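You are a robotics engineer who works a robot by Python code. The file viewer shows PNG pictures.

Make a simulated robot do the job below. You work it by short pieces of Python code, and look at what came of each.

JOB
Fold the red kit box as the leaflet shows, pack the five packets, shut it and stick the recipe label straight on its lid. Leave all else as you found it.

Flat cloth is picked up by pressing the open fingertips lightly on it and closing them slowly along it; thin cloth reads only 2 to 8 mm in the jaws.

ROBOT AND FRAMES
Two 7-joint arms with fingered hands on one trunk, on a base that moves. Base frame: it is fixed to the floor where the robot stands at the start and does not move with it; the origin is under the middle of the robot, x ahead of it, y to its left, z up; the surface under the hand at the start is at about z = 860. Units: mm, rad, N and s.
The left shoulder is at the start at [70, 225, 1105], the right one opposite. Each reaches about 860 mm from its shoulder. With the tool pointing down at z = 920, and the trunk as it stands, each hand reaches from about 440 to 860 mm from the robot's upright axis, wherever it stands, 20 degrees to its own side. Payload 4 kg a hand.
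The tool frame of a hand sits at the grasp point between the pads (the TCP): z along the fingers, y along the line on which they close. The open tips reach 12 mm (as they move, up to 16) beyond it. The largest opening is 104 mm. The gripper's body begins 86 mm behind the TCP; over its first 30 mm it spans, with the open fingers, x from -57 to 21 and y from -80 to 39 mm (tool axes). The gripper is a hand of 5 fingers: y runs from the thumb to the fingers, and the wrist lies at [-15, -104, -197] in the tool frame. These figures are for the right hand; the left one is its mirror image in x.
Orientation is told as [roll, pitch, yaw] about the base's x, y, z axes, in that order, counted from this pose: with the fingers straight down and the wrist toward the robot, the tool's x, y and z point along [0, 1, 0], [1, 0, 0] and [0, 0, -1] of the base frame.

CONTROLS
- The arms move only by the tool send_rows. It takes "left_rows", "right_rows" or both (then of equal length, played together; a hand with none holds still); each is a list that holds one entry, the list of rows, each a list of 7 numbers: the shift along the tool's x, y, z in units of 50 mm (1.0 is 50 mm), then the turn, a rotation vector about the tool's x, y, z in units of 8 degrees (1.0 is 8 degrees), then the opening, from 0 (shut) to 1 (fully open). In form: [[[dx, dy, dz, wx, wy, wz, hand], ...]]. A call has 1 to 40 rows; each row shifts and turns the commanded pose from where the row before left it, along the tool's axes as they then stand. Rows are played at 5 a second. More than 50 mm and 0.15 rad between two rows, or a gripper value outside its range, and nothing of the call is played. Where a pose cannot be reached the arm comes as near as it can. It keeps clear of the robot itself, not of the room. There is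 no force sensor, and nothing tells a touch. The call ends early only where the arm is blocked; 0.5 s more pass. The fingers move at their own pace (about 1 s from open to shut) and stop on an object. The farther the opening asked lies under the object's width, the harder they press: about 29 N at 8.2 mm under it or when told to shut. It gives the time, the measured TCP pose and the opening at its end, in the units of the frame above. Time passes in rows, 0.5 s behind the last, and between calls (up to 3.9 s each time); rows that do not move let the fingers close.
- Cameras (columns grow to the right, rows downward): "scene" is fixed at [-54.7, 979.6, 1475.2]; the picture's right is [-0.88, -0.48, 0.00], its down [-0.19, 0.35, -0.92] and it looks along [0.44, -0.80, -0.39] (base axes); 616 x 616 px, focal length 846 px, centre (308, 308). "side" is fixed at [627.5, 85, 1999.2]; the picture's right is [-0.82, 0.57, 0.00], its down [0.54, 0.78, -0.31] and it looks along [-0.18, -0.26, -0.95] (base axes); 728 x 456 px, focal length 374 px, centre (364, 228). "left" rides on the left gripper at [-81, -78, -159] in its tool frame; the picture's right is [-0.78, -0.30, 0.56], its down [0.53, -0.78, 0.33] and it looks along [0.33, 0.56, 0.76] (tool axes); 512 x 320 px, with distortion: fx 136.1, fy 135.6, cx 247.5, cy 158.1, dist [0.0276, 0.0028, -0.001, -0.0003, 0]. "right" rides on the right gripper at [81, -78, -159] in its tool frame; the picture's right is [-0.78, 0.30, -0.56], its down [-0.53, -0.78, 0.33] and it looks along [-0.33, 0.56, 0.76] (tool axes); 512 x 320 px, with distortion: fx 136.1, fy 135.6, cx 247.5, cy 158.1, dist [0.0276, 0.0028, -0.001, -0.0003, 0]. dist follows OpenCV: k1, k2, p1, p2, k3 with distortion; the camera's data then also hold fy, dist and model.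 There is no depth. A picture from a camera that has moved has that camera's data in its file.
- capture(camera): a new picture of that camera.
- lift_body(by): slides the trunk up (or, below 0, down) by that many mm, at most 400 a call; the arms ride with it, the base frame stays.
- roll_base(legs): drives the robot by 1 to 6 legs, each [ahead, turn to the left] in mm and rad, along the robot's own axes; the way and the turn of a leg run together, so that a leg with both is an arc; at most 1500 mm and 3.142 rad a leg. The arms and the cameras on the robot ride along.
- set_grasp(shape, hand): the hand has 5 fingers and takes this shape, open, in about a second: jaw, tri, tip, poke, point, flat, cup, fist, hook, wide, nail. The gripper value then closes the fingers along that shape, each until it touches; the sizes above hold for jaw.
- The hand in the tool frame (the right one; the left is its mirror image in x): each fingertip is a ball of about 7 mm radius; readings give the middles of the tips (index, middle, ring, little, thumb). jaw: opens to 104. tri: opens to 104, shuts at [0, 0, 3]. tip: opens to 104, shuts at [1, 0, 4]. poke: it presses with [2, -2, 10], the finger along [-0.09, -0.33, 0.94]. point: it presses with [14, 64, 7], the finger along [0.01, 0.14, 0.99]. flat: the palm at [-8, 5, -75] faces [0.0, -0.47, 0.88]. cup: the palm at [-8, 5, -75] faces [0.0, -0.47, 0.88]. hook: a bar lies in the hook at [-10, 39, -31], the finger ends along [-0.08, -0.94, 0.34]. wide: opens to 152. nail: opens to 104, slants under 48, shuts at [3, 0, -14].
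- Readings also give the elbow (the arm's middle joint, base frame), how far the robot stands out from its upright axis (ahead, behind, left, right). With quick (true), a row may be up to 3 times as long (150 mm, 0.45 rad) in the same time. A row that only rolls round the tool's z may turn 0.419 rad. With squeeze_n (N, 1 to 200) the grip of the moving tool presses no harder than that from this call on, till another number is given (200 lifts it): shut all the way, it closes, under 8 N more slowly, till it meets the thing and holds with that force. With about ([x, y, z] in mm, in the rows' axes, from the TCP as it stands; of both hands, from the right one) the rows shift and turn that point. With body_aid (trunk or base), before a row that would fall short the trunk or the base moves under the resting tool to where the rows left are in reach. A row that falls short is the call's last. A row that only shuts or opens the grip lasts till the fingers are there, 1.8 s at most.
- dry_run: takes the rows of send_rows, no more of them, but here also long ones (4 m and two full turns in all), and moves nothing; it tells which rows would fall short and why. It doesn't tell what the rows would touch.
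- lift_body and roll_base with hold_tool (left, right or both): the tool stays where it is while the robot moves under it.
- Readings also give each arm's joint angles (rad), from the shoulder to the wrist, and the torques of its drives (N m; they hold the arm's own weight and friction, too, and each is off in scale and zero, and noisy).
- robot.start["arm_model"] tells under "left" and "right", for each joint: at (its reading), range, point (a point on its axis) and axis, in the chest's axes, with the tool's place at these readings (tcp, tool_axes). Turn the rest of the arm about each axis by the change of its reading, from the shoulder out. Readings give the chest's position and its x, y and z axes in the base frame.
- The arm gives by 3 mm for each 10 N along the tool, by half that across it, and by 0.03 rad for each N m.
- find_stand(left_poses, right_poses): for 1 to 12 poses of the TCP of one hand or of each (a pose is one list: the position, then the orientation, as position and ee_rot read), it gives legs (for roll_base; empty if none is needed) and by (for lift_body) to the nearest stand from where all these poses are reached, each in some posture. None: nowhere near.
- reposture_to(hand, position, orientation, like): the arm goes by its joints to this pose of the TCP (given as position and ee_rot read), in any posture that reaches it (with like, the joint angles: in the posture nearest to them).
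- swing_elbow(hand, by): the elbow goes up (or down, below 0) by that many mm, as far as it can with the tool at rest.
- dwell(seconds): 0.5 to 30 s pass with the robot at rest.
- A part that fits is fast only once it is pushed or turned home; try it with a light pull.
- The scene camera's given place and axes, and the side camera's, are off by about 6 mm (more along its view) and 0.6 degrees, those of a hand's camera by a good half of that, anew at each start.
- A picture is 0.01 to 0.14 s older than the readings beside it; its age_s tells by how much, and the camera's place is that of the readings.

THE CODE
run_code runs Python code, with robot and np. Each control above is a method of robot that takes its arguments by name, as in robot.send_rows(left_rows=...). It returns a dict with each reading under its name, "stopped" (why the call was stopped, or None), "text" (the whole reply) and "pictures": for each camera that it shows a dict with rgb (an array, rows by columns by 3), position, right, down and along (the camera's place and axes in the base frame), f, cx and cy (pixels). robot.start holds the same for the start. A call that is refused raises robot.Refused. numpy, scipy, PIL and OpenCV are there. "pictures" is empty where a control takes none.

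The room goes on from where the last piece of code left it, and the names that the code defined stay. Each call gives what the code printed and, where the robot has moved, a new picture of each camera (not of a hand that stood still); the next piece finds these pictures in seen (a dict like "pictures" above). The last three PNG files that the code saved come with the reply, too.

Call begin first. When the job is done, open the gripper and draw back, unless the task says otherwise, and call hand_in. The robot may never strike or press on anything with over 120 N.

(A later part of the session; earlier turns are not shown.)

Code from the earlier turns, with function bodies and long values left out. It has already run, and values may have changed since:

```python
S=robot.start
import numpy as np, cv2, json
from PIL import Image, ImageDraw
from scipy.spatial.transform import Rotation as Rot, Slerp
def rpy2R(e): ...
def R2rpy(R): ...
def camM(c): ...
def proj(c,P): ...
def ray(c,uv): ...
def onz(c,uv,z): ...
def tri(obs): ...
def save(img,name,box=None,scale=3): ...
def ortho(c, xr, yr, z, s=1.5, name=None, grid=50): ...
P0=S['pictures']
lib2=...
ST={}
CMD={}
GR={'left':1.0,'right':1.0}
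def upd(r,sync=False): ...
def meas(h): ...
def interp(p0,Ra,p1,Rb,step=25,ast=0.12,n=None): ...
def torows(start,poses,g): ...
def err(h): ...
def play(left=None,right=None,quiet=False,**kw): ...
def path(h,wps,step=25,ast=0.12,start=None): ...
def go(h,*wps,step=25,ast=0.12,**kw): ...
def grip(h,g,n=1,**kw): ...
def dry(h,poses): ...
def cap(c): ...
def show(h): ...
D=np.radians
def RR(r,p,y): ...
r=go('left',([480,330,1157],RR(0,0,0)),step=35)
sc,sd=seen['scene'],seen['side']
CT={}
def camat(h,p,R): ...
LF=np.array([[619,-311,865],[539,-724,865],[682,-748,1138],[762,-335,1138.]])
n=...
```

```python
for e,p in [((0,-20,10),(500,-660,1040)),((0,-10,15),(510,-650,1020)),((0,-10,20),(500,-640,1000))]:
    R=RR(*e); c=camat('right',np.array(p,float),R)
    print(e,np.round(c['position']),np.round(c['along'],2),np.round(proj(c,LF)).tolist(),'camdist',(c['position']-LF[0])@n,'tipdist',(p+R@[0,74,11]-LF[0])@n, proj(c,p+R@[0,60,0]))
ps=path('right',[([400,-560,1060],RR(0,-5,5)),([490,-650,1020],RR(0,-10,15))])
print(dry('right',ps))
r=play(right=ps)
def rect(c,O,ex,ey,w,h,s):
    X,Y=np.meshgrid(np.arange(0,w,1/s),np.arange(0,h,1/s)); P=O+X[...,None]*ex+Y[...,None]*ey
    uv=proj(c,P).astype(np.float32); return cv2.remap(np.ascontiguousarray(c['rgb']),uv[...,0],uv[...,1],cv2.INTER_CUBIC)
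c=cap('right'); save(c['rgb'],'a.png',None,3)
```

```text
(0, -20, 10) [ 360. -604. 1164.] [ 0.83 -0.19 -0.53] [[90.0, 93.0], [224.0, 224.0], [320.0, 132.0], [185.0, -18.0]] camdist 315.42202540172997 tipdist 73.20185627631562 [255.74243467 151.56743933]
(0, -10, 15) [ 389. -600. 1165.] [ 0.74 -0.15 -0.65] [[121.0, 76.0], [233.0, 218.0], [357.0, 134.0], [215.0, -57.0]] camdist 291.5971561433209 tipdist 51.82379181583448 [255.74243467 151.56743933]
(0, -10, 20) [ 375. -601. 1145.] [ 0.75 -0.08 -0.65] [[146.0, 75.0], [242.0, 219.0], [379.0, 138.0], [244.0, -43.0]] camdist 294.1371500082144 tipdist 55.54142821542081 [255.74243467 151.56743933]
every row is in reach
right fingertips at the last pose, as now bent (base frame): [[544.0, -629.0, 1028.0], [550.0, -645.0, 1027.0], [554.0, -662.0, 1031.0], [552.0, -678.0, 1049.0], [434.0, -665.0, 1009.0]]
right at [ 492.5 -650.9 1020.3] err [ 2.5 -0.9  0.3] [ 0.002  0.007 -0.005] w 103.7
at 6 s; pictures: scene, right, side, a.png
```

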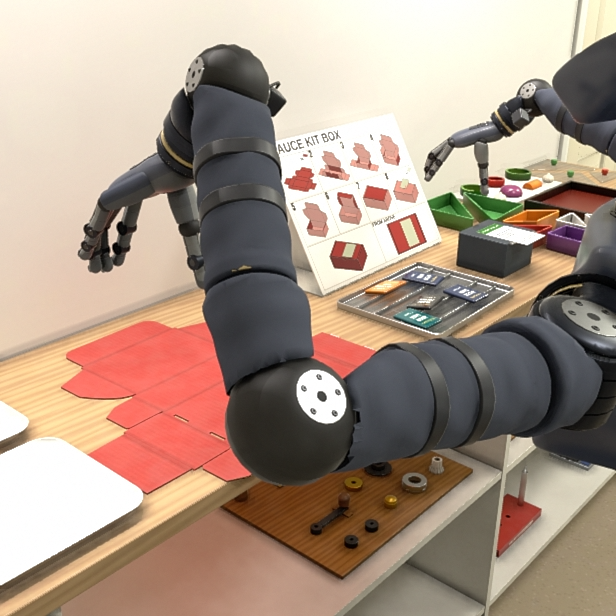

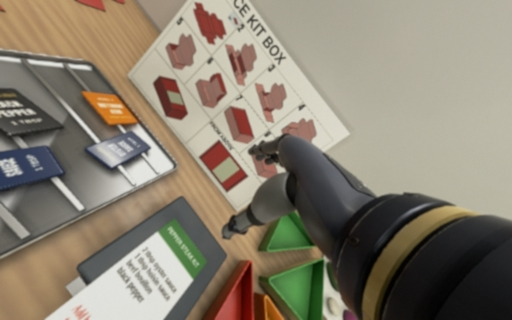

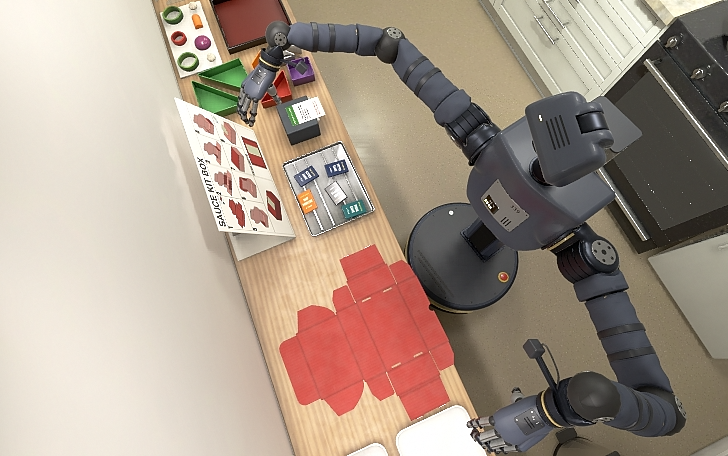

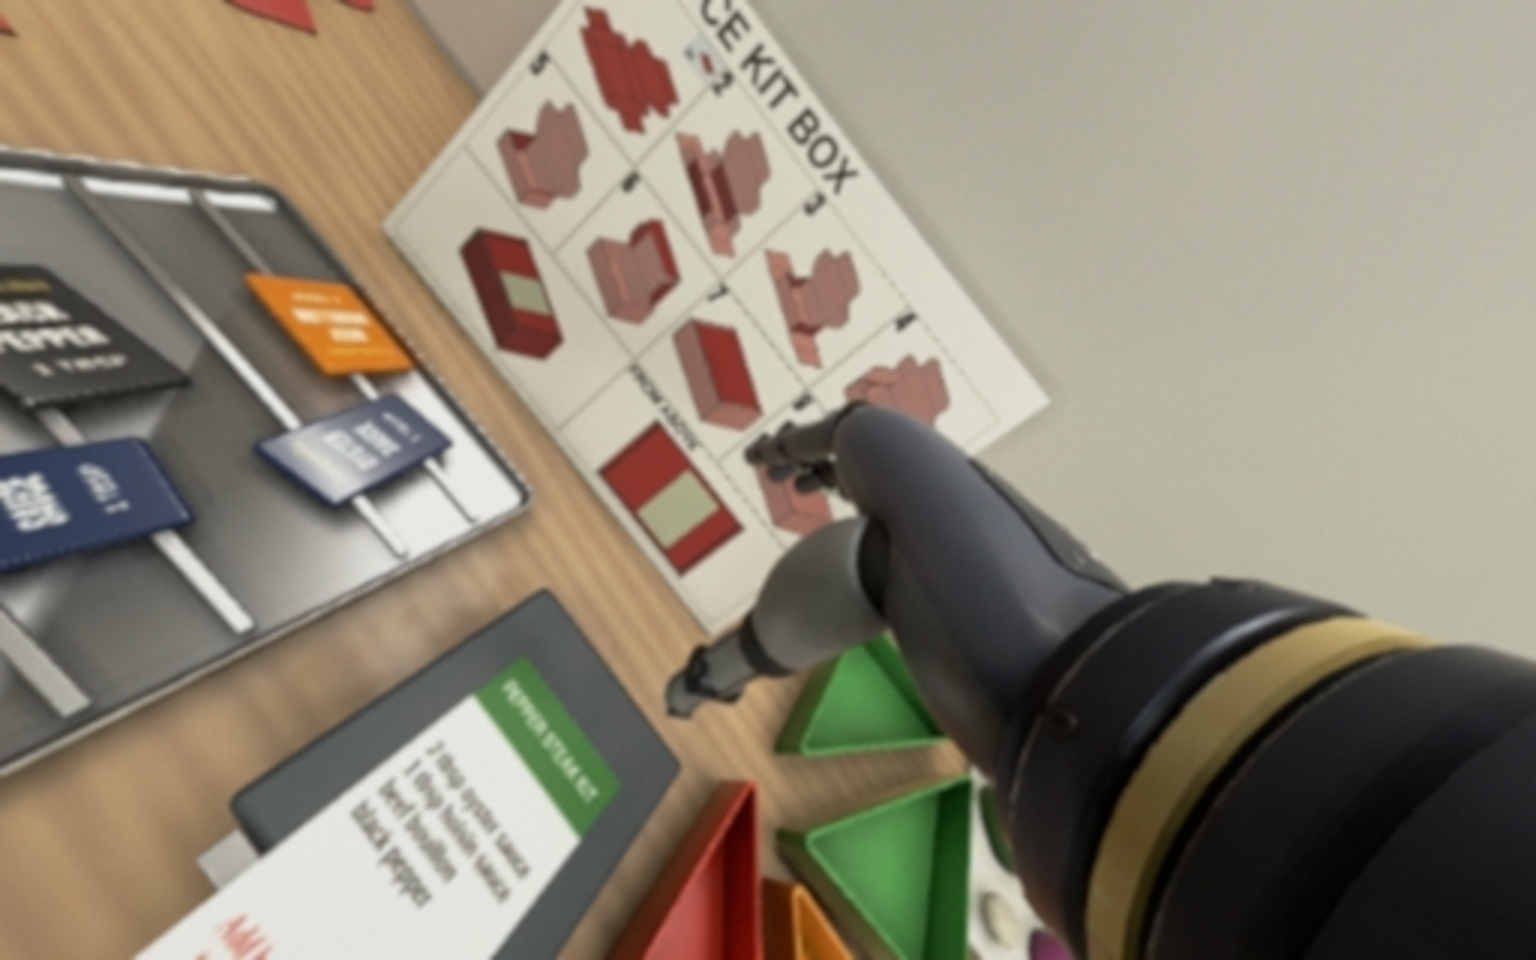

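```python
cL=c
obsL={'BL':[(cL,(383/3,228/3)),(P0['right'],(190+62/6,486/6)),(sc,(322.5,295))],
      'TR':[(cL,(1053/3,402/3)),(P0['right'],(190+1100/6,655/6)),(sc,(393,113))],
      'BR':[(cL,(710/3,632/3)),(sc,(441,241))]}
Q={}
for k,o in obsL.items(): Q[k],e=tri(o); print(k,Q[k],e)
ex=Q['BR']-Q['BL']; w=np.linalg.norm(ex); ex/=w; up=Q['TR']-Q['BR']; up-=ex*(up@ex); hh=np.linalg.norm(up); up/=hh; print(w,hh)
O=Q['BL']+up*hh
a=rect(cL,O,ex,-up,w,hh,3); b=rect(sc,O,ex,-up,w,hh,3)
Image.fromarray(a).save('a.png'); Image.fromarray(b).save('b.png')
```

```text
BL [ 620.50586476 -312.47632422  867.95244094] [4.745421291261817, 4.698672579148187, 9.383177876898715]
TR [ 689.69674849 -755.42926315 1129.89203607] [1.6730367678487512, 4.009466293217406, 5.454065904096292]
BR [ 542.64049923 -720.90909069  870.9895099 ] [4.668980987175357, 4.668980987175329]
415.7999082101705 299.6322048310313
at 6 s; pictures: a.png, b.png
```

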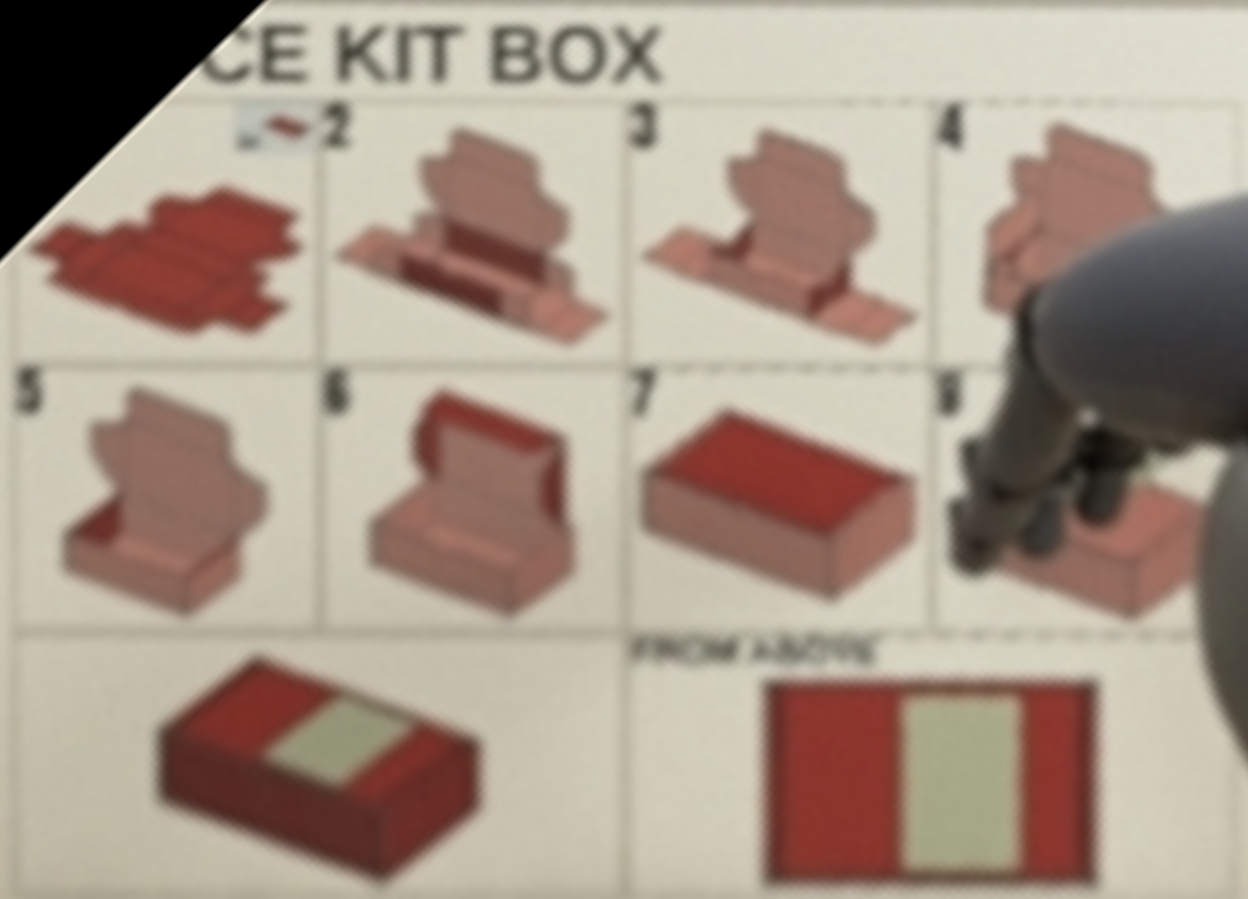

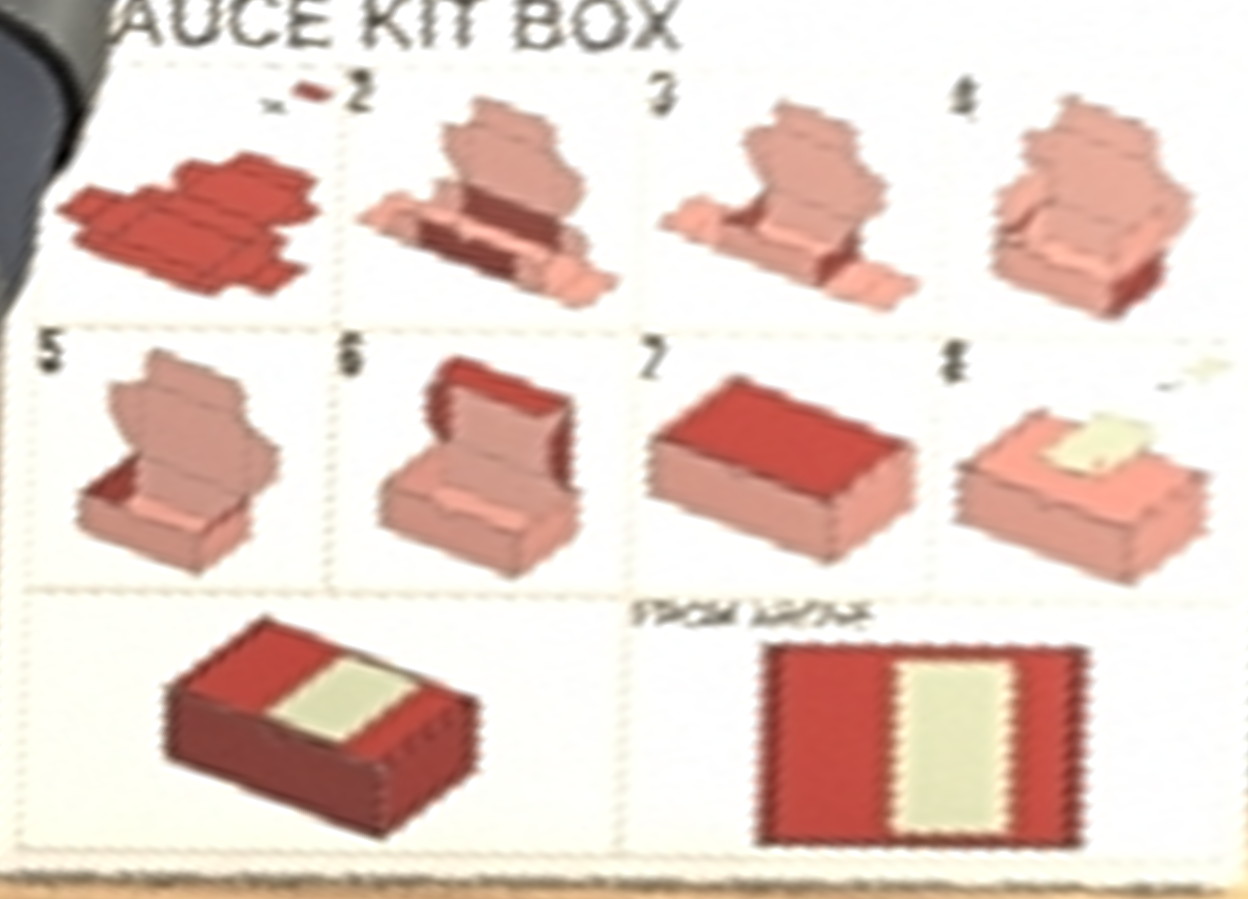

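```python
VIEWS=[]
def rec(h):
    c=cap(h); VIEWS.append((h,c,meas(h),CMD[h])); return c
VIEWS.append(('left',P0['left'],(np.array(S['left_position']),rpy2R(S['left_ee_rot'])),None))
VIEWS.append(('right',cL,meas('right'),CMD['right']))
go('right',([430,-520,1080],RR(0,0,0)),step=35)
for p,e in [([480,-300,1020],(0,0,0)),([560,-160,1000],(0,0,20)),([600,-40,980],(0,10,30)),([620,-60,1060],(0,15,50)),([700,-130,960],(0,0,10)),([500,-100,940],(0,0,0))]:
    ps=path('right',[(p,RR(*e))],step=35); t=dry('right',ps)
    if not t.startswith('every'): print(p,t); continue
    play(right=ps); rec('right')
go('right',([450,-330,1050],RR(0,0,0)),step=35)
def mont(ims,name,cols=2,scale=1.5):
    ims=[np.asarray(i) for i in ims]; H=max(i.shape[0] for i in ims); W=max(i.shape[1] for i in ims)
    rows=(len(ims)+cols-1)//cols; M=np.zeros((rows*H,cols*W,3),np.uint8)
    for k,i in enumerate(ims): M[k//cols*H:k//cols*H+i.shape[0],k%cols*W:k%cols*W+i.shape[1]]=i
    save(M,name,None,scale)
mont([v[1]['rgb'] for v in VIEWS[2:]],'a.png')
```

```text
right at [ 431.3 -520.8 1079.8] err [ 1.3 -0.8 -0.2] [ 0.004 -0.004 -0.005] w 103.7
right at [ 478.1 -301.3 1021.3] err [-1.9 -1.3  1.3] [ 0.002  0.003 -0.002] w 103.7
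right at [ 561.  -162.6 1001.6] err [ 1.  -2.6  1.6] [-0.002 -0.002 -0.   ] w 103.7
[600, -40, 980] right hand would fall short: row 3, 4 (row 3: joint 1, 2 at its end (1 is at the shoulder); short by 20.0 mm and 0.035 rad; another posture of the arm reaches the last pose; with body_aid the robot looks for a place from which the rows are in reach)
right fingertips at the last pose, as now bent (base frame): [[646.0, -7.0, 969.0], [655.0, -21.0, 968.0], [664.0, -35.0, 972.0], [673.0, -48.0, 991.0], [549.0, -69.0, 990.0]]
[620, -60, 1060] right hand would fall short: row 3, 4, 5 (row 3: joint 1, 2 at its end (1 is at the shoulder); short by 6.0 mm and 0.017 rad; another posture of the arm reaches the last pose; with body_aid the robot looks for a place from which the rows are in reach)
right fingertips at the last pose, as now bent (base frame): [[651.0, -14.0, 1044.0], [664.0, -24.0, 1043.0], [678.0, -35.0, 1047.0], [691.0, -42.0, 1066.0], [583.0, -104.0, 1075.0]]
[700, -130, 960] right hand would fall short: row 4, 5 (row 4: joint 1, 2 at its end (1 is at the shoulder); short by 16.0 mm and 0.017 rad; another posture of the arm reaches the last pose; with body_aid the robot looks for a place from which the rows are in reach)
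right fingertips at the last pose, as now bent (base frame): [[756.0, -114.0, 959.0], [760.0, -131.0, 958.0], [763.0, -147.0, 962.0], [763.0, -163.0, 981.0], [642.0, -140.0, 960.0]]
right at [ 503.3 -102.1  941.5] err [ 3.3 -2.1  1.5] [ 0.004 -0.003  0.   ] w 103.7
right at [ 453.5 -330.9 1048. ] err [ 3.5 -0.9 -2. ] [ 0.007 -0.001  0.003] w 103.7
at 14 s; pictures: scene, right, side, a.png
```

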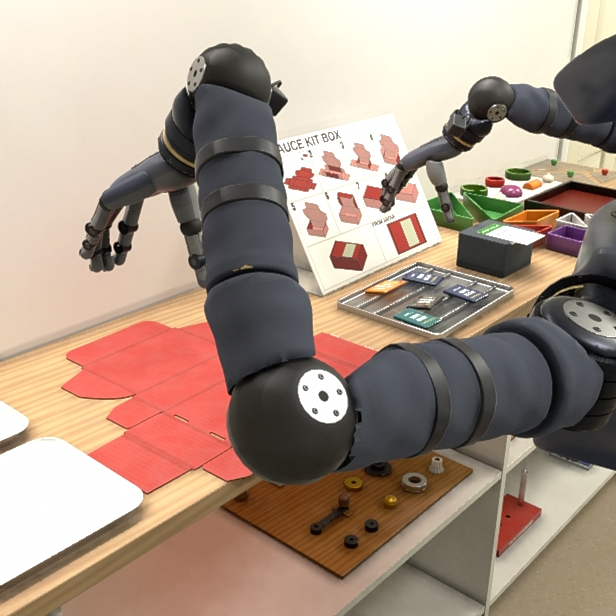

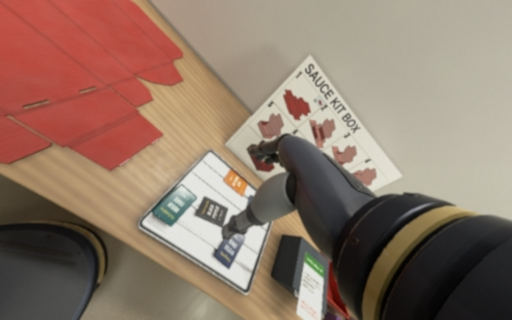

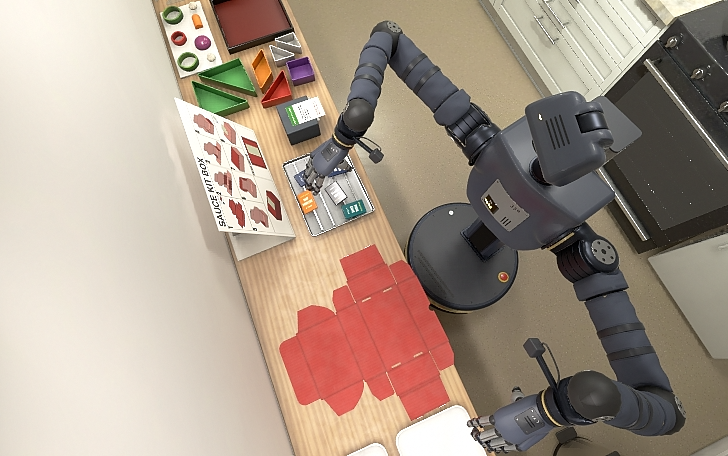

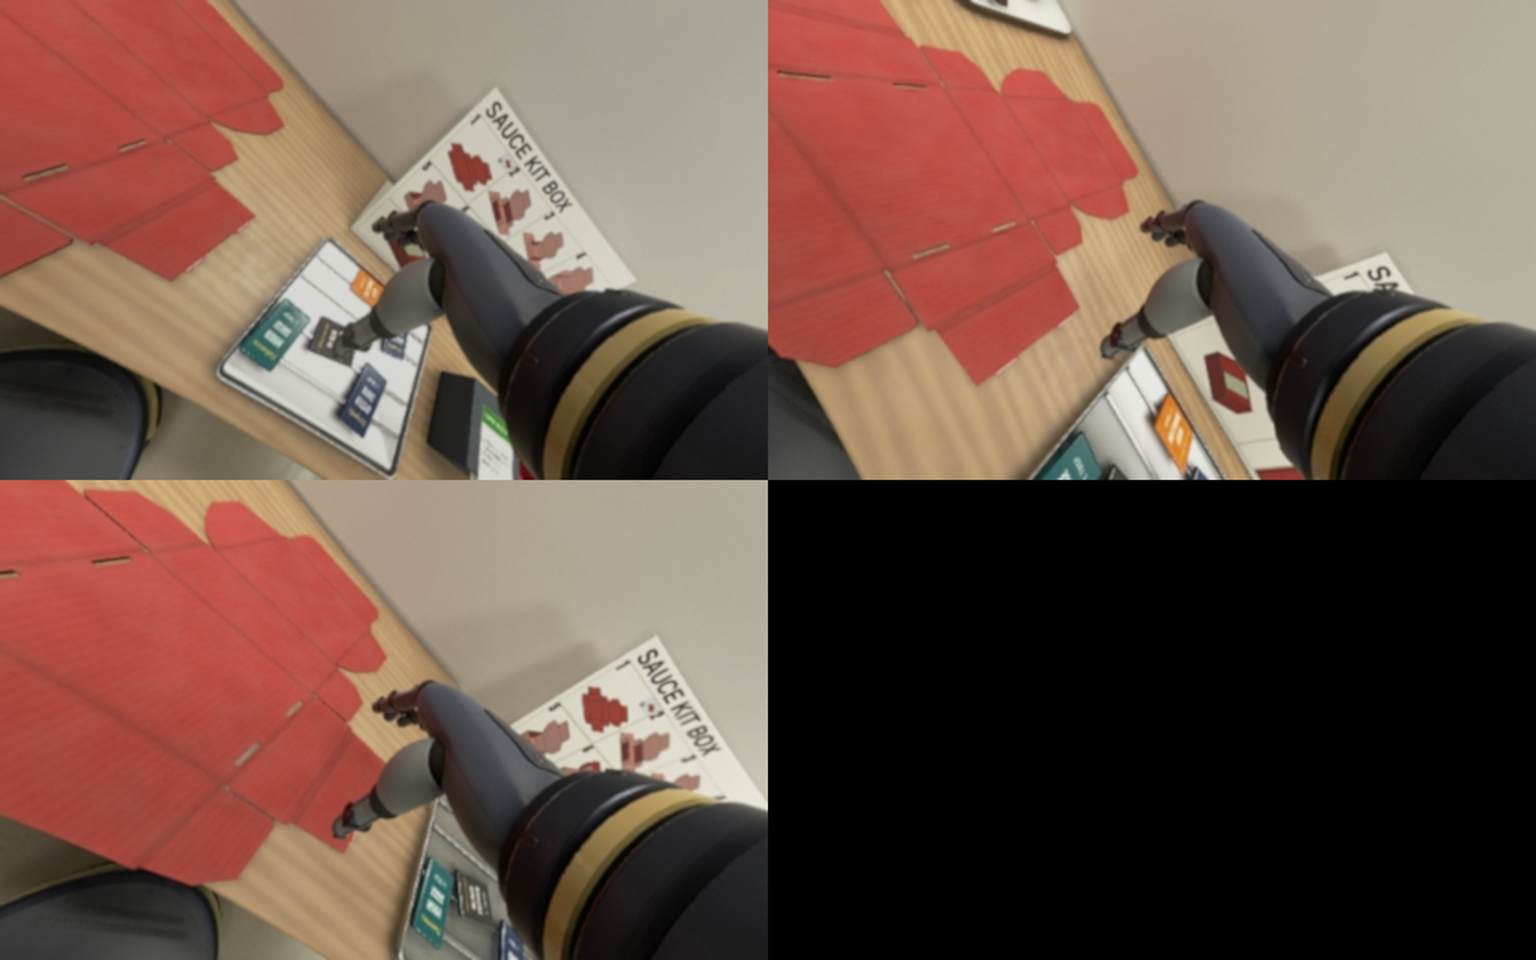

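```python
lib3=r'''
from scipy.optimize import least_squares
AM=S['arm_model']
def fk(h,q,full=False):
    m=AM[h]; R=np.eye(3); t=np.zeros(3); pts=[]; axs=[]
    for i in range(7):
        a=np.array(m['axis'][i]); a=a/np.linalg.norm(a); p=np.array(m['point'][i])
        pts.append(R@p+t); axs.append(R@a)
        th=q[i]-m['at'][i]; K=np.array([[0,-a[2],a[1]],[a[2],0,-a[0]],[-a[1],a[0],0]])
        Ri=np.eye(3)+np.sin(th)*K+(1-np.cos(th))*K@K
        t=R@(p-Ri@p)+t; R=R@Ri
    P=R@np.array(m['tcp'])+t; T=R@np.array(m['tool_axes']).T
    return (P,T,np.array(pts),np.array(axs)) if full else (P,T)
def chest(): return np.array(ST['chest position']),np.array(ST['chest axes']).T
def stand(x,y,hd,z): return np.array([x,y,z],float),Rot.from_euler('z',hd).as_matrix()
def ik(h,p,R,q0,ch=None,it=60,center=0.0):
    cp,cR=ch or chest(); p=cR.T@(np.array(p,float)-cp); R=cR.T@R
    rg=np.array(AM[h]['range']); q=np.array(q0,float); mid=rg.mean(1); half=(rg[:,1]-rg[:,0])/2
    for k in range(it):
        P,T,pts,axs=fk(h,q,True)
        e=np.r_[(p-P)/300,Rot.from_matrix(R@T.T).as_rotvec()]
        J=np.vstack([np.cross(axs,P-pts).T/300,axs.T])
        Ji=J.T@np.linalg.inv(J@J.T+1e-4*np.eye(6))
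        u=(q-mid)/half; g=-(u**7)*center*(k<it-10)
        dq=Ji@e+(np.eye(7)-Ji@J)@g
        m=np.abs(dq).max()
        if m>0.3: dq*=0.3/m
        q=np.clip(q+dq,rg[:,0],rg[:,1])
        if np.linalg.norm(e)<1e-4 and (center==0 or m<1e-3): break
    P,T,pts,axs=fk(h,q,True)
    e=np.linalg.norm(p-P)+300*np.linalg.norm(Rot.from_matrix(R@T.T).as_rotvec())
    mar=np.minimum(q-rg[:,0],rg[:,1]-q)
    return q,e,mar,(pts@cR.T+cp)
'''
open('lib3.py','w').write(lib3); exec(lib3)
for h in('left','right'):
    cp,cR=chest(); P,T=fk(h,ST[h+'_joint angles']); print(h,cR@P+cp,ST[h+'_position'],CMD[h][0],R2rpy(cR@T))
for p,e in [([520,300,1020],(0,0,-10)),([600,260,1000],(0,0,-30)),([640,170,980],(0,5,-20)),([560,130,960],(0,-10,-10)),([700,250,1020],(0,0,10)),([640,60,1080],(0,0,0)),([560,250,940],(0,-20,-40))]:
    ps=path('left',[(p,RR(*e))],step=35); t=dry('left',ps)
    if not t.startswith('every'): print(p,t); continue
    play(left=ps); rec('left')
go('left',([560,200,1160],RR(0,0,0)),step=35)
mont([v[1]['rgb'] for v in VIEWS[5:]],'a.png',3,1)
```

```text
left [ 479.53665004  334.15787148 1157.11053715] [477.9, 332.9, 1157.3] [ 480.  330. 1157.] [0.00078522 0.00076133 0.00109741]
right [ 454.25314166 -330.87702106 1048.48562128] [453.5, -330.9, 1048.0] [ 450. -330. 1050.] [6.33375738e-03 4.74926230e-05 2.50486016e-03]
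left at [ 522.2  301.6 1018.4] err [ 2.2  1.6 -1.6] [-0.003  0.002  0.002] w 103.6
left at [ 598.2  261.1 1000.5] err [-1.8  1.1  0.5] [-0.003  0.001 -0.003] w 103.6
left at [639.8 171.  980. ] err [-0.2  1.   0. ] [ 0.     0.003 -0.003] w 103.6
left at [556.2 129.  959. ] err [-3.8 -1.  -1. ] [ 0.001 -0.002  0.004] w 103.6
left at [ 699.1  248.1 1018.3] err [-0.9 -1.9 -1.7] [-0.003  0.007 -0.004] w 103.6
left at [ 638.9   59.9 1078.8] err [-1.1 -0.1 -1.2] [ 0.001 -0.002  0.001] w 103.6
left at [560.3 249.3 941.4] err [ 0.3 -0.7  1.4] [-0.003  0.001  0.001] w 103.6
left at [ 560.   199.7 1158.9] err [ 0.  -0.3 -1.1] [ 0.003  0.003 -0.003] w 103.6
at 27 s; pictures: scene, left, side, a.png
```

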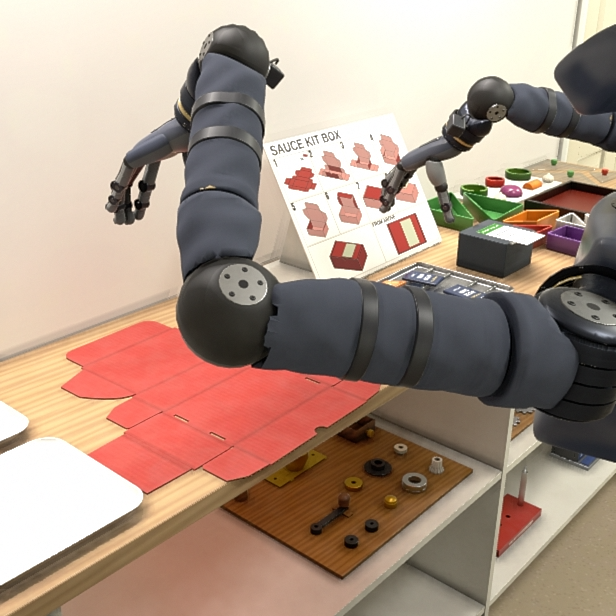

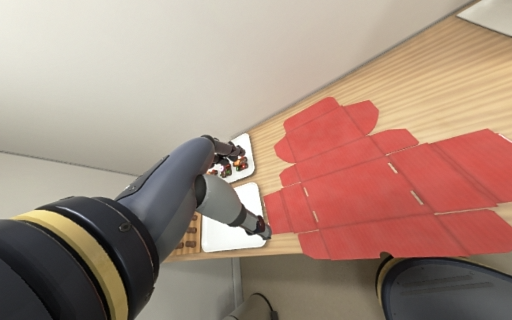

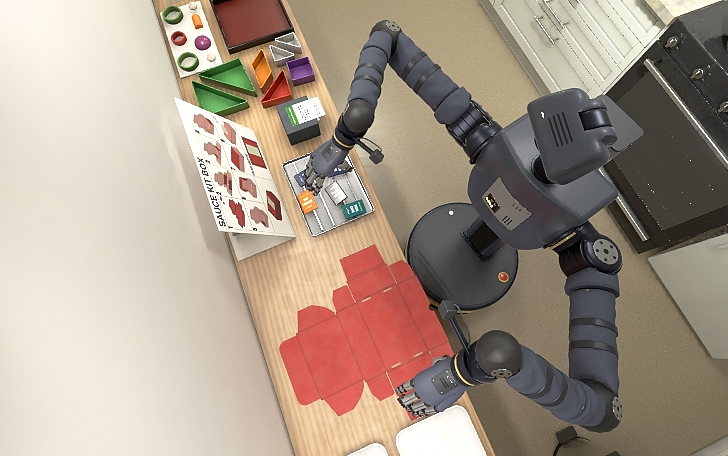

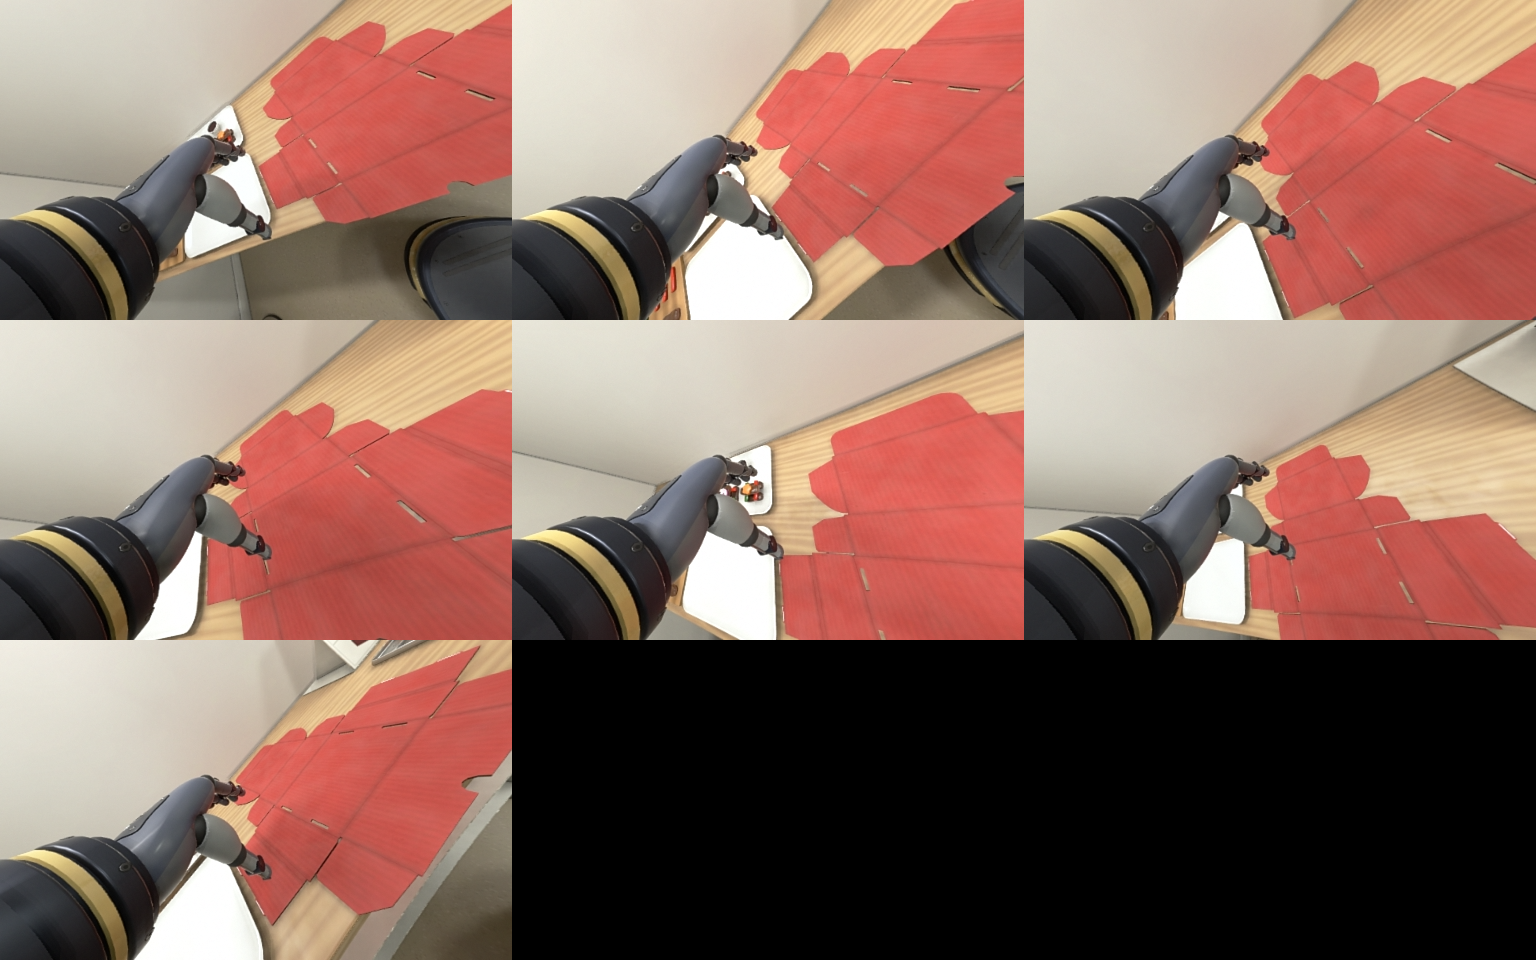

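```python
KP=np.array([(467,653),(441,791),(869,724),(845,862),(186,551),(146,793),(1168,725),(1127,963),(433,237),(1045,345),(365,470),(1026,588),(500,453),(905,523),(610,1008),(352,560),(1015,675),(298,835),(960,952),(560,205),(938,275),(590,100),(937,153),(300,945),(930,1052)],float)
KP=np.c_[900-KP[:,1]/2,400-KP[:,0]/2]
def redn(rgb):
    a=rgb.astype(np.float32); return np.clip(((a[...,0]-a[...,1])/(a[...,0]+a[...,1]+25)-0.13)/0.15,0,1)
def patch(c,xy,z,r,s=2):
    g=np.arange(-r,r+.01,1/s); X,Y=np.meshgrid(g+xy[0],g+xy[1],indexing='ij')
    uv=proj(c,np.stack([X,Y,np.full_like(X,z)],-1)).astype(np.float32)
    H,W=c['rgb'].shape[:2]
    if 'red' not in c: c['red']=redn(c['rgb'])
    ok=(uv[...,0]>0)&(uv[...,0]<W-1)&(uv[...,1]>0)&(uv[...,1]<H-1)
    return cv2.remap(c['red'],uv[...,0],uv[...,1],cv2.INTER_LINEAR),ok,uv
ALL=[(h,c,m) for h,c,m,_ in VIEWS]+[('scene',P0['scene'],None),('side',sd,None)]
CAL={k:np.zeros(6) for k in('left','right','scene','side')}
def fix(c,name,extra=None):
    d=CAL[name].copy()
    if extra is not None: d=d+extra
    M=camM(c); c2=dict(c); M2=Rot.from_rotvec(d[3:]).as_matrix().T@M
    c2.update(position=np.array(c['position'])+M.T@d[:3],right=M2[0],down=M2[1],along=M2[2]); return c2
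handmask={}
for h in('left','right'):
    ims=np.array([v[1]['rgb'] for v in VIEWS if v[0]==h]).astype(float)
    m=np.zeros((320,512),np.uint8)
    poly=[(0,215),(110,195),(200,132),(250,145),(248,170),(225,178),(275,225),(272,243),(195,215),(160,270),(140,320),(0,320)]
    if h=='right': poly=[(512,215),(380,192),(290,130),(245,145),(250,165),(262,178),(218,222),(222,242),(290,215),(330,270),(340,320),(512,320)]
    cv2.fillPoly(m,[np.array(poly)],1); handmask[h]=m
def match(ref,zref,KPw,Z,EX,srch):
    obs=[]
    for i,(h,c,m) in enumerate(ALL):
        cf=fix(c,h,EX[i])
        for k,xy in enumerate(KPw):
            T,_,_=patch(ref,KP[k],zref,15)
            I,ok,uv=patch(cf,xy,Z,15+srch)
            res=cv2.matchTemplate(I,T,cv2.TM_CCOEFF_NORMED); j=np.unravel_index(res.argmax(),res.shape)
            if res.max()<(0.75 if k>3 else 0.6) or min(j)==0 or max(j)==res.shape[0]-1: continue
            sl=(slice(j[0],j[0]+T.shape[0]),slice(j[1],j[1]+T.shape[1]))
            if not ok[sl].all(): continue
            if h in handmask and handmask[h][uv[sl][...,1].astype(int),uv[sl][...,0].astype(int)].any(): continue
            p=np.r_[xy+np.array(j)/2-srch,Z]; obs.append((i,k,proj(cf,p)))
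    return obs
names=['left','right','scene','side']
def solve(obs,x0):
    nv=len(ALL); nk=len(KP)
    def unpack(x): return x[:24].reshape(4,6),x[24:24+6*nv].reshape(nv,6),x[24+6*nv:-1].reshape(nk,2),x[-1]
    O=[[(k,uv) for j,k,uv in obs if j==i] for i in range(nv)]
    def f(x):
        C,E,K,Z=unpack(x); r=[]
        for n_,c_ in zip(names,C): CAL[n_]=c_.copy()
        for i,(h,c,m) in enumerate(ALL):
            if O[i]:
                P=np.c_[K[[k for k,_ in O[i]]],np.full(len(O[i]),Z)]
                e=(proj(fix(c,h,E[i]),P)-np.array([u for _,u in O[i]])).ravel()/0.7
                r.append(np.sign(e)*np.sqrt(2*(np.sqrt(1+e*e)-1)))
            r.append(E[i]/(np.r_[1.5,1.5,1.5,.003,.003,.003] if m is not None else np.r_[.01,.01,.01,1e-5,1e-5,1e-5]))
        r.append((C/np.array([[3,3,3,.006,.006,.006]]*2+[[6,6,12,.01,.01,.01]]*2)).ravel())
        r.append(((K-KP)/100).ravel()); r.append([(Z-862)/10])
        return np.concatenate(r)
    s=least_squares(f,x0,x_scale='jac',max_nfev=25); f(s.x); return s.x,unpack(s.x)
x=np.r_[np.zeros(24+6*len(ALL)),KP.ravel(),862]; K=KP.copy(); Z=862; EX=np.zeros((len(ALL),6))
for srch in (34,10,5):
    obs=match(sd,860,K,Z,EX,srch); x,(C,EX,K,Z)=solve(obs,x)
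    e=[np.linalg.norm(proj(fix(ALL[i][1],ALL[i][0],EX[i]),np.r_[K[k],Z])-uv) for i,k,uv in obs]
    print(len(obs),'med',np.median(e),'Z',Z); print(np.round(C,4))
print(np.round(EX,3)); print([sum(o[0]==i for o in obs) for i in range(len(ALL))])
```

```text
207 med 0.2776782832389425 Z 862.4298313750999
[[ 4.4940e-01 -2.4097e+00  1.0389e+00 -1.4000e-03  3.3000e-03  2.1000e-03]
 [ 1.3743e+00 -1.1300e+00  1.3473e+00 -1.7000e-03 -2.0000e-04  4.8000e-03]
 [ 6.1860e-01 -5.9790e-01  4.1140e-01 -7.9000e-03  4.1000e-03 -1.1000e-02]
 [ 1.4988e+00  2.3474e+00 -9.6920e-01 -8.3000e-03 -2.8000e-03 -2.0000e-04]]
205 med 0.2389561616406628 Z 862.2832781102114
[[ 9.6790e-01 -2.4389e+00  9.2660e-01 -1.5000e-03  2.1000e-03  2.2000e-03]
 [ 1.5966e+00 -1.5208e+00  1.3579e+00 -2.4000e-03 -1.0000e-04  3.5000e-03]
 [ 4.2900e-02 -1.5082e+00 -4.2400e-02 -8.6000e-03  4.5000e-03 -1.2800e-02]
 [ 9.0190e-01  2.9176e+00  1.5049e+00 -8.0000e-03 -2.3000e-03  1.0000e-03]]
204 med 0.21961423530041463 Z 862.4001374656708
[[ 1.1024e+00 -2.4830e+00  7.3430e-01 -1.4000e-03  1.6000e-03  2.6000e-03]
 [ 1.3987e+00 -1.4509e+00  1.2012e+00 -2.6000e-03  1.0000e-04  4.0000e-03]
 [ 9.6690e-01 -1.1462e+00  1.3121e+00 -8.4000e-03  3.8000e-03 -1.1700e-02]
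 [ 9.1110e-01  2.7385e+00  9.8740e-01 -8.0000e-03 -2.1000e-03  1.2000e-03]]
[[ 2.730e-01 -4.870e-01  4.390e-01  2.000e-03  1.000e-03  0.000e+00]
 [-1.150e-01  6.000e-03 -1.060e-01  0.000e+00 -0.000e+00 -0.000e+00]
 [ 6.960e-01 -1.310e-01 -4.180e-01  0.000e+00  0.000e+00  0.000e+00]
 [ 4.600e-02 -5.060e-01  4.390e-01 -1.000e-03  0.000e+00  1.000e-03]
 [-2.770e-01  2.680e-01  3.860e-01 -1.000e-03 -0.000e+00 -0.000e+00]
 [-1.320e-01  6.480e-01  1.760e-01 -1.000e-03 -0.000e+00  1.000e-03]
 [-8.170e-01 -4.750e-01  5.450e-01  1.000e-03 -0.000e+00  0.000e+00]
 [ 7.620e-01  6.370e-01  1.830e-01 -1.000e-03  1.000e-03  1.000e-03]
 [-3.030e-01 -4.340e-01  2.880e-01 -0.000e+00 -1.000e-03 -1.000e-03]
 [-9.910e-01  2.030e-01  4.500e-02 -0.000e+00 -1.000e-03  1.000e-03]
 [ 7.060e-01  5.900e-02 -3.340e-01 -0.000e+00  1.000e-03 -1.000e-03]
 [ 7.790e-01 -7.710e-01 -1.158e+00  0.000e+00  1.000e-03 -1.000e-03]
 [ 0.000e+00 -0.000e+00  0.000e+00 -0.000e+00  0.000e+00 -0.000e+00]
 [ 0.000e+00  0.000e+00  0.000e+00 -0.000e+00 -0.000e+00  0.000e+00]]
[17, 1, 11, 17, 14, 19, 17, 11, 11, 8, 13, 18, 23, 24]
at 27 s; pictures: none, as the robot has not moved
```

```python
print(np.round(K[:4],1))
c0=K[:4].mean(0); v=(K[0]+K[1]-K[2]-K[3]); yaw0=np.arctan2(-v[0],v[1]); print(c0,np.degrees(yaw0))
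v=K[4]+K[5]-K[6]-K[7]; yaw0=np.arctan2(-v[0],v[1]); print(np.degrees(yaw0))
class Fr:
    def __init__(s,x,y,yaw,z=860.): s.o=np.array([x,y,z],float); s.yaw=yaw; s.R=Rot.from_euler('z',yaw).as_matrix()
    def w(s,p): return np.asarray(p,float)@s.R.T+s.o
    def b(s,p): return (np.asarray(p,float)-s.o)@s.R
    def r(s,r,p,y): return s.R@RR(r,p,y)
    def __repr__(s): return 'Fr(%.1f,%.1f,%.2fdeg)'%(s.o[0],s.o[1],np.degrees(s.yaw))
B=Fr(c0[0],c0[1],yaw0); T0=Fr(c0[0],c0[1],yaw0)
def orthoF(cs,F,xr,yr,z,s=2,name=None,grid=20):
    xs=np.arange(xr[1],xr[0],-1/s); ys=np.arange(yr[1],yr[0],-1/s)
    Y,X=np.meshgrid(ys,xs); P=F.w(np.stack([X,Y,np.full_like(X,z)],-1))
    acc=0; W=1e-12
    for h,c in cs:
        uv=proj(c,P).astype(np.float32); H_,W_=c['rgb'].shape[:2]
        im=cv2.remap(np.ascontiguousarray(c['rgb']),uv[...,0],uv[...,1],cv2.INTER_CUBIC).astype(float)
        ok=(uv[...,0]>1)&(uv[...,0]<W_-2)&(uv[...,1]>1)&(uv[...,1]<H_-2)
        if len(cs)>1:
            if h in handmask: ok&=cv2.remap(handmask[h],uv[...,0],uv[...,1],cv2.INTER_NEAREST)==0
            a=np.gradient(uv,axis=0); b=np.gradient(uv,axis=1); wt=np.abs(a[...,0]*b[...,1]-a[...,1]*b[...,0]).clip(0,50)**2*ok
        else: wt=ok*1.0
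        acc=acc+im*wt[...,None]; W=W+wt
    im=(acc/W[...,None]).clip(0,255).astype(np.uint8)
    if grid:
        ov=im.copy()
        for x in range(int(np.ceil(xr[0]/grid))*grid,int(xr[1])+1,grid):
            r=int(round((xr[1]-x)*s)); cv2.line(ov,(0,r),(im.shape[1],r),(0,0,255),1)
        for y in range(int(np.ceil(yr[0]/grid))*grid,int(yr[1])+1,grid):
            r=int(round((yr[1]-y)*s)); cv2.line(ov,(r,0),(r,im.shape[0]),(0,0,255),1)
        im=cv2.addWeighted(im,.85,ov,.15,0)
        for x in range(int(np.ceil(xr[0]/grid))*grid,int(xr[1])+1,grid): cv2.putText(im,str(x),(2,int((xr[1]-x)*s)-2),0,.38,(0,0,200),1)
        for y in range(int(np.ceil(yr[0]/grid))*grid,int(yr[1])+1,grid): cv2.putText(im,str(y),(int((yr[1]-y)*s)+2,12),0,.38,(0,0,200),1)
    if name: Image.fromarray(im).save(name)
    return im
cs=[(h,fix(c,h,EX[i])) for i,(h,c,m) in enumerate(ALL) if h=='left']
orthoF(cs,B,(-160,380),(-300,300),2.4,2.5,'a.png');
orthoF([('scene',fix(P0['scene'],'scene'))],B,(-160,380),(-300,300),2.4,2.5,'b.png');
```

```text
[[580.9 174.7]
 [512.3 187.4]
 [545.5 -25.1]
 [477.4 -13.3]]
[529.03531815  80.90867558] -9.954632738117203
-9.972831174737113
at 27 s; pictures: a.png, b.png
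```

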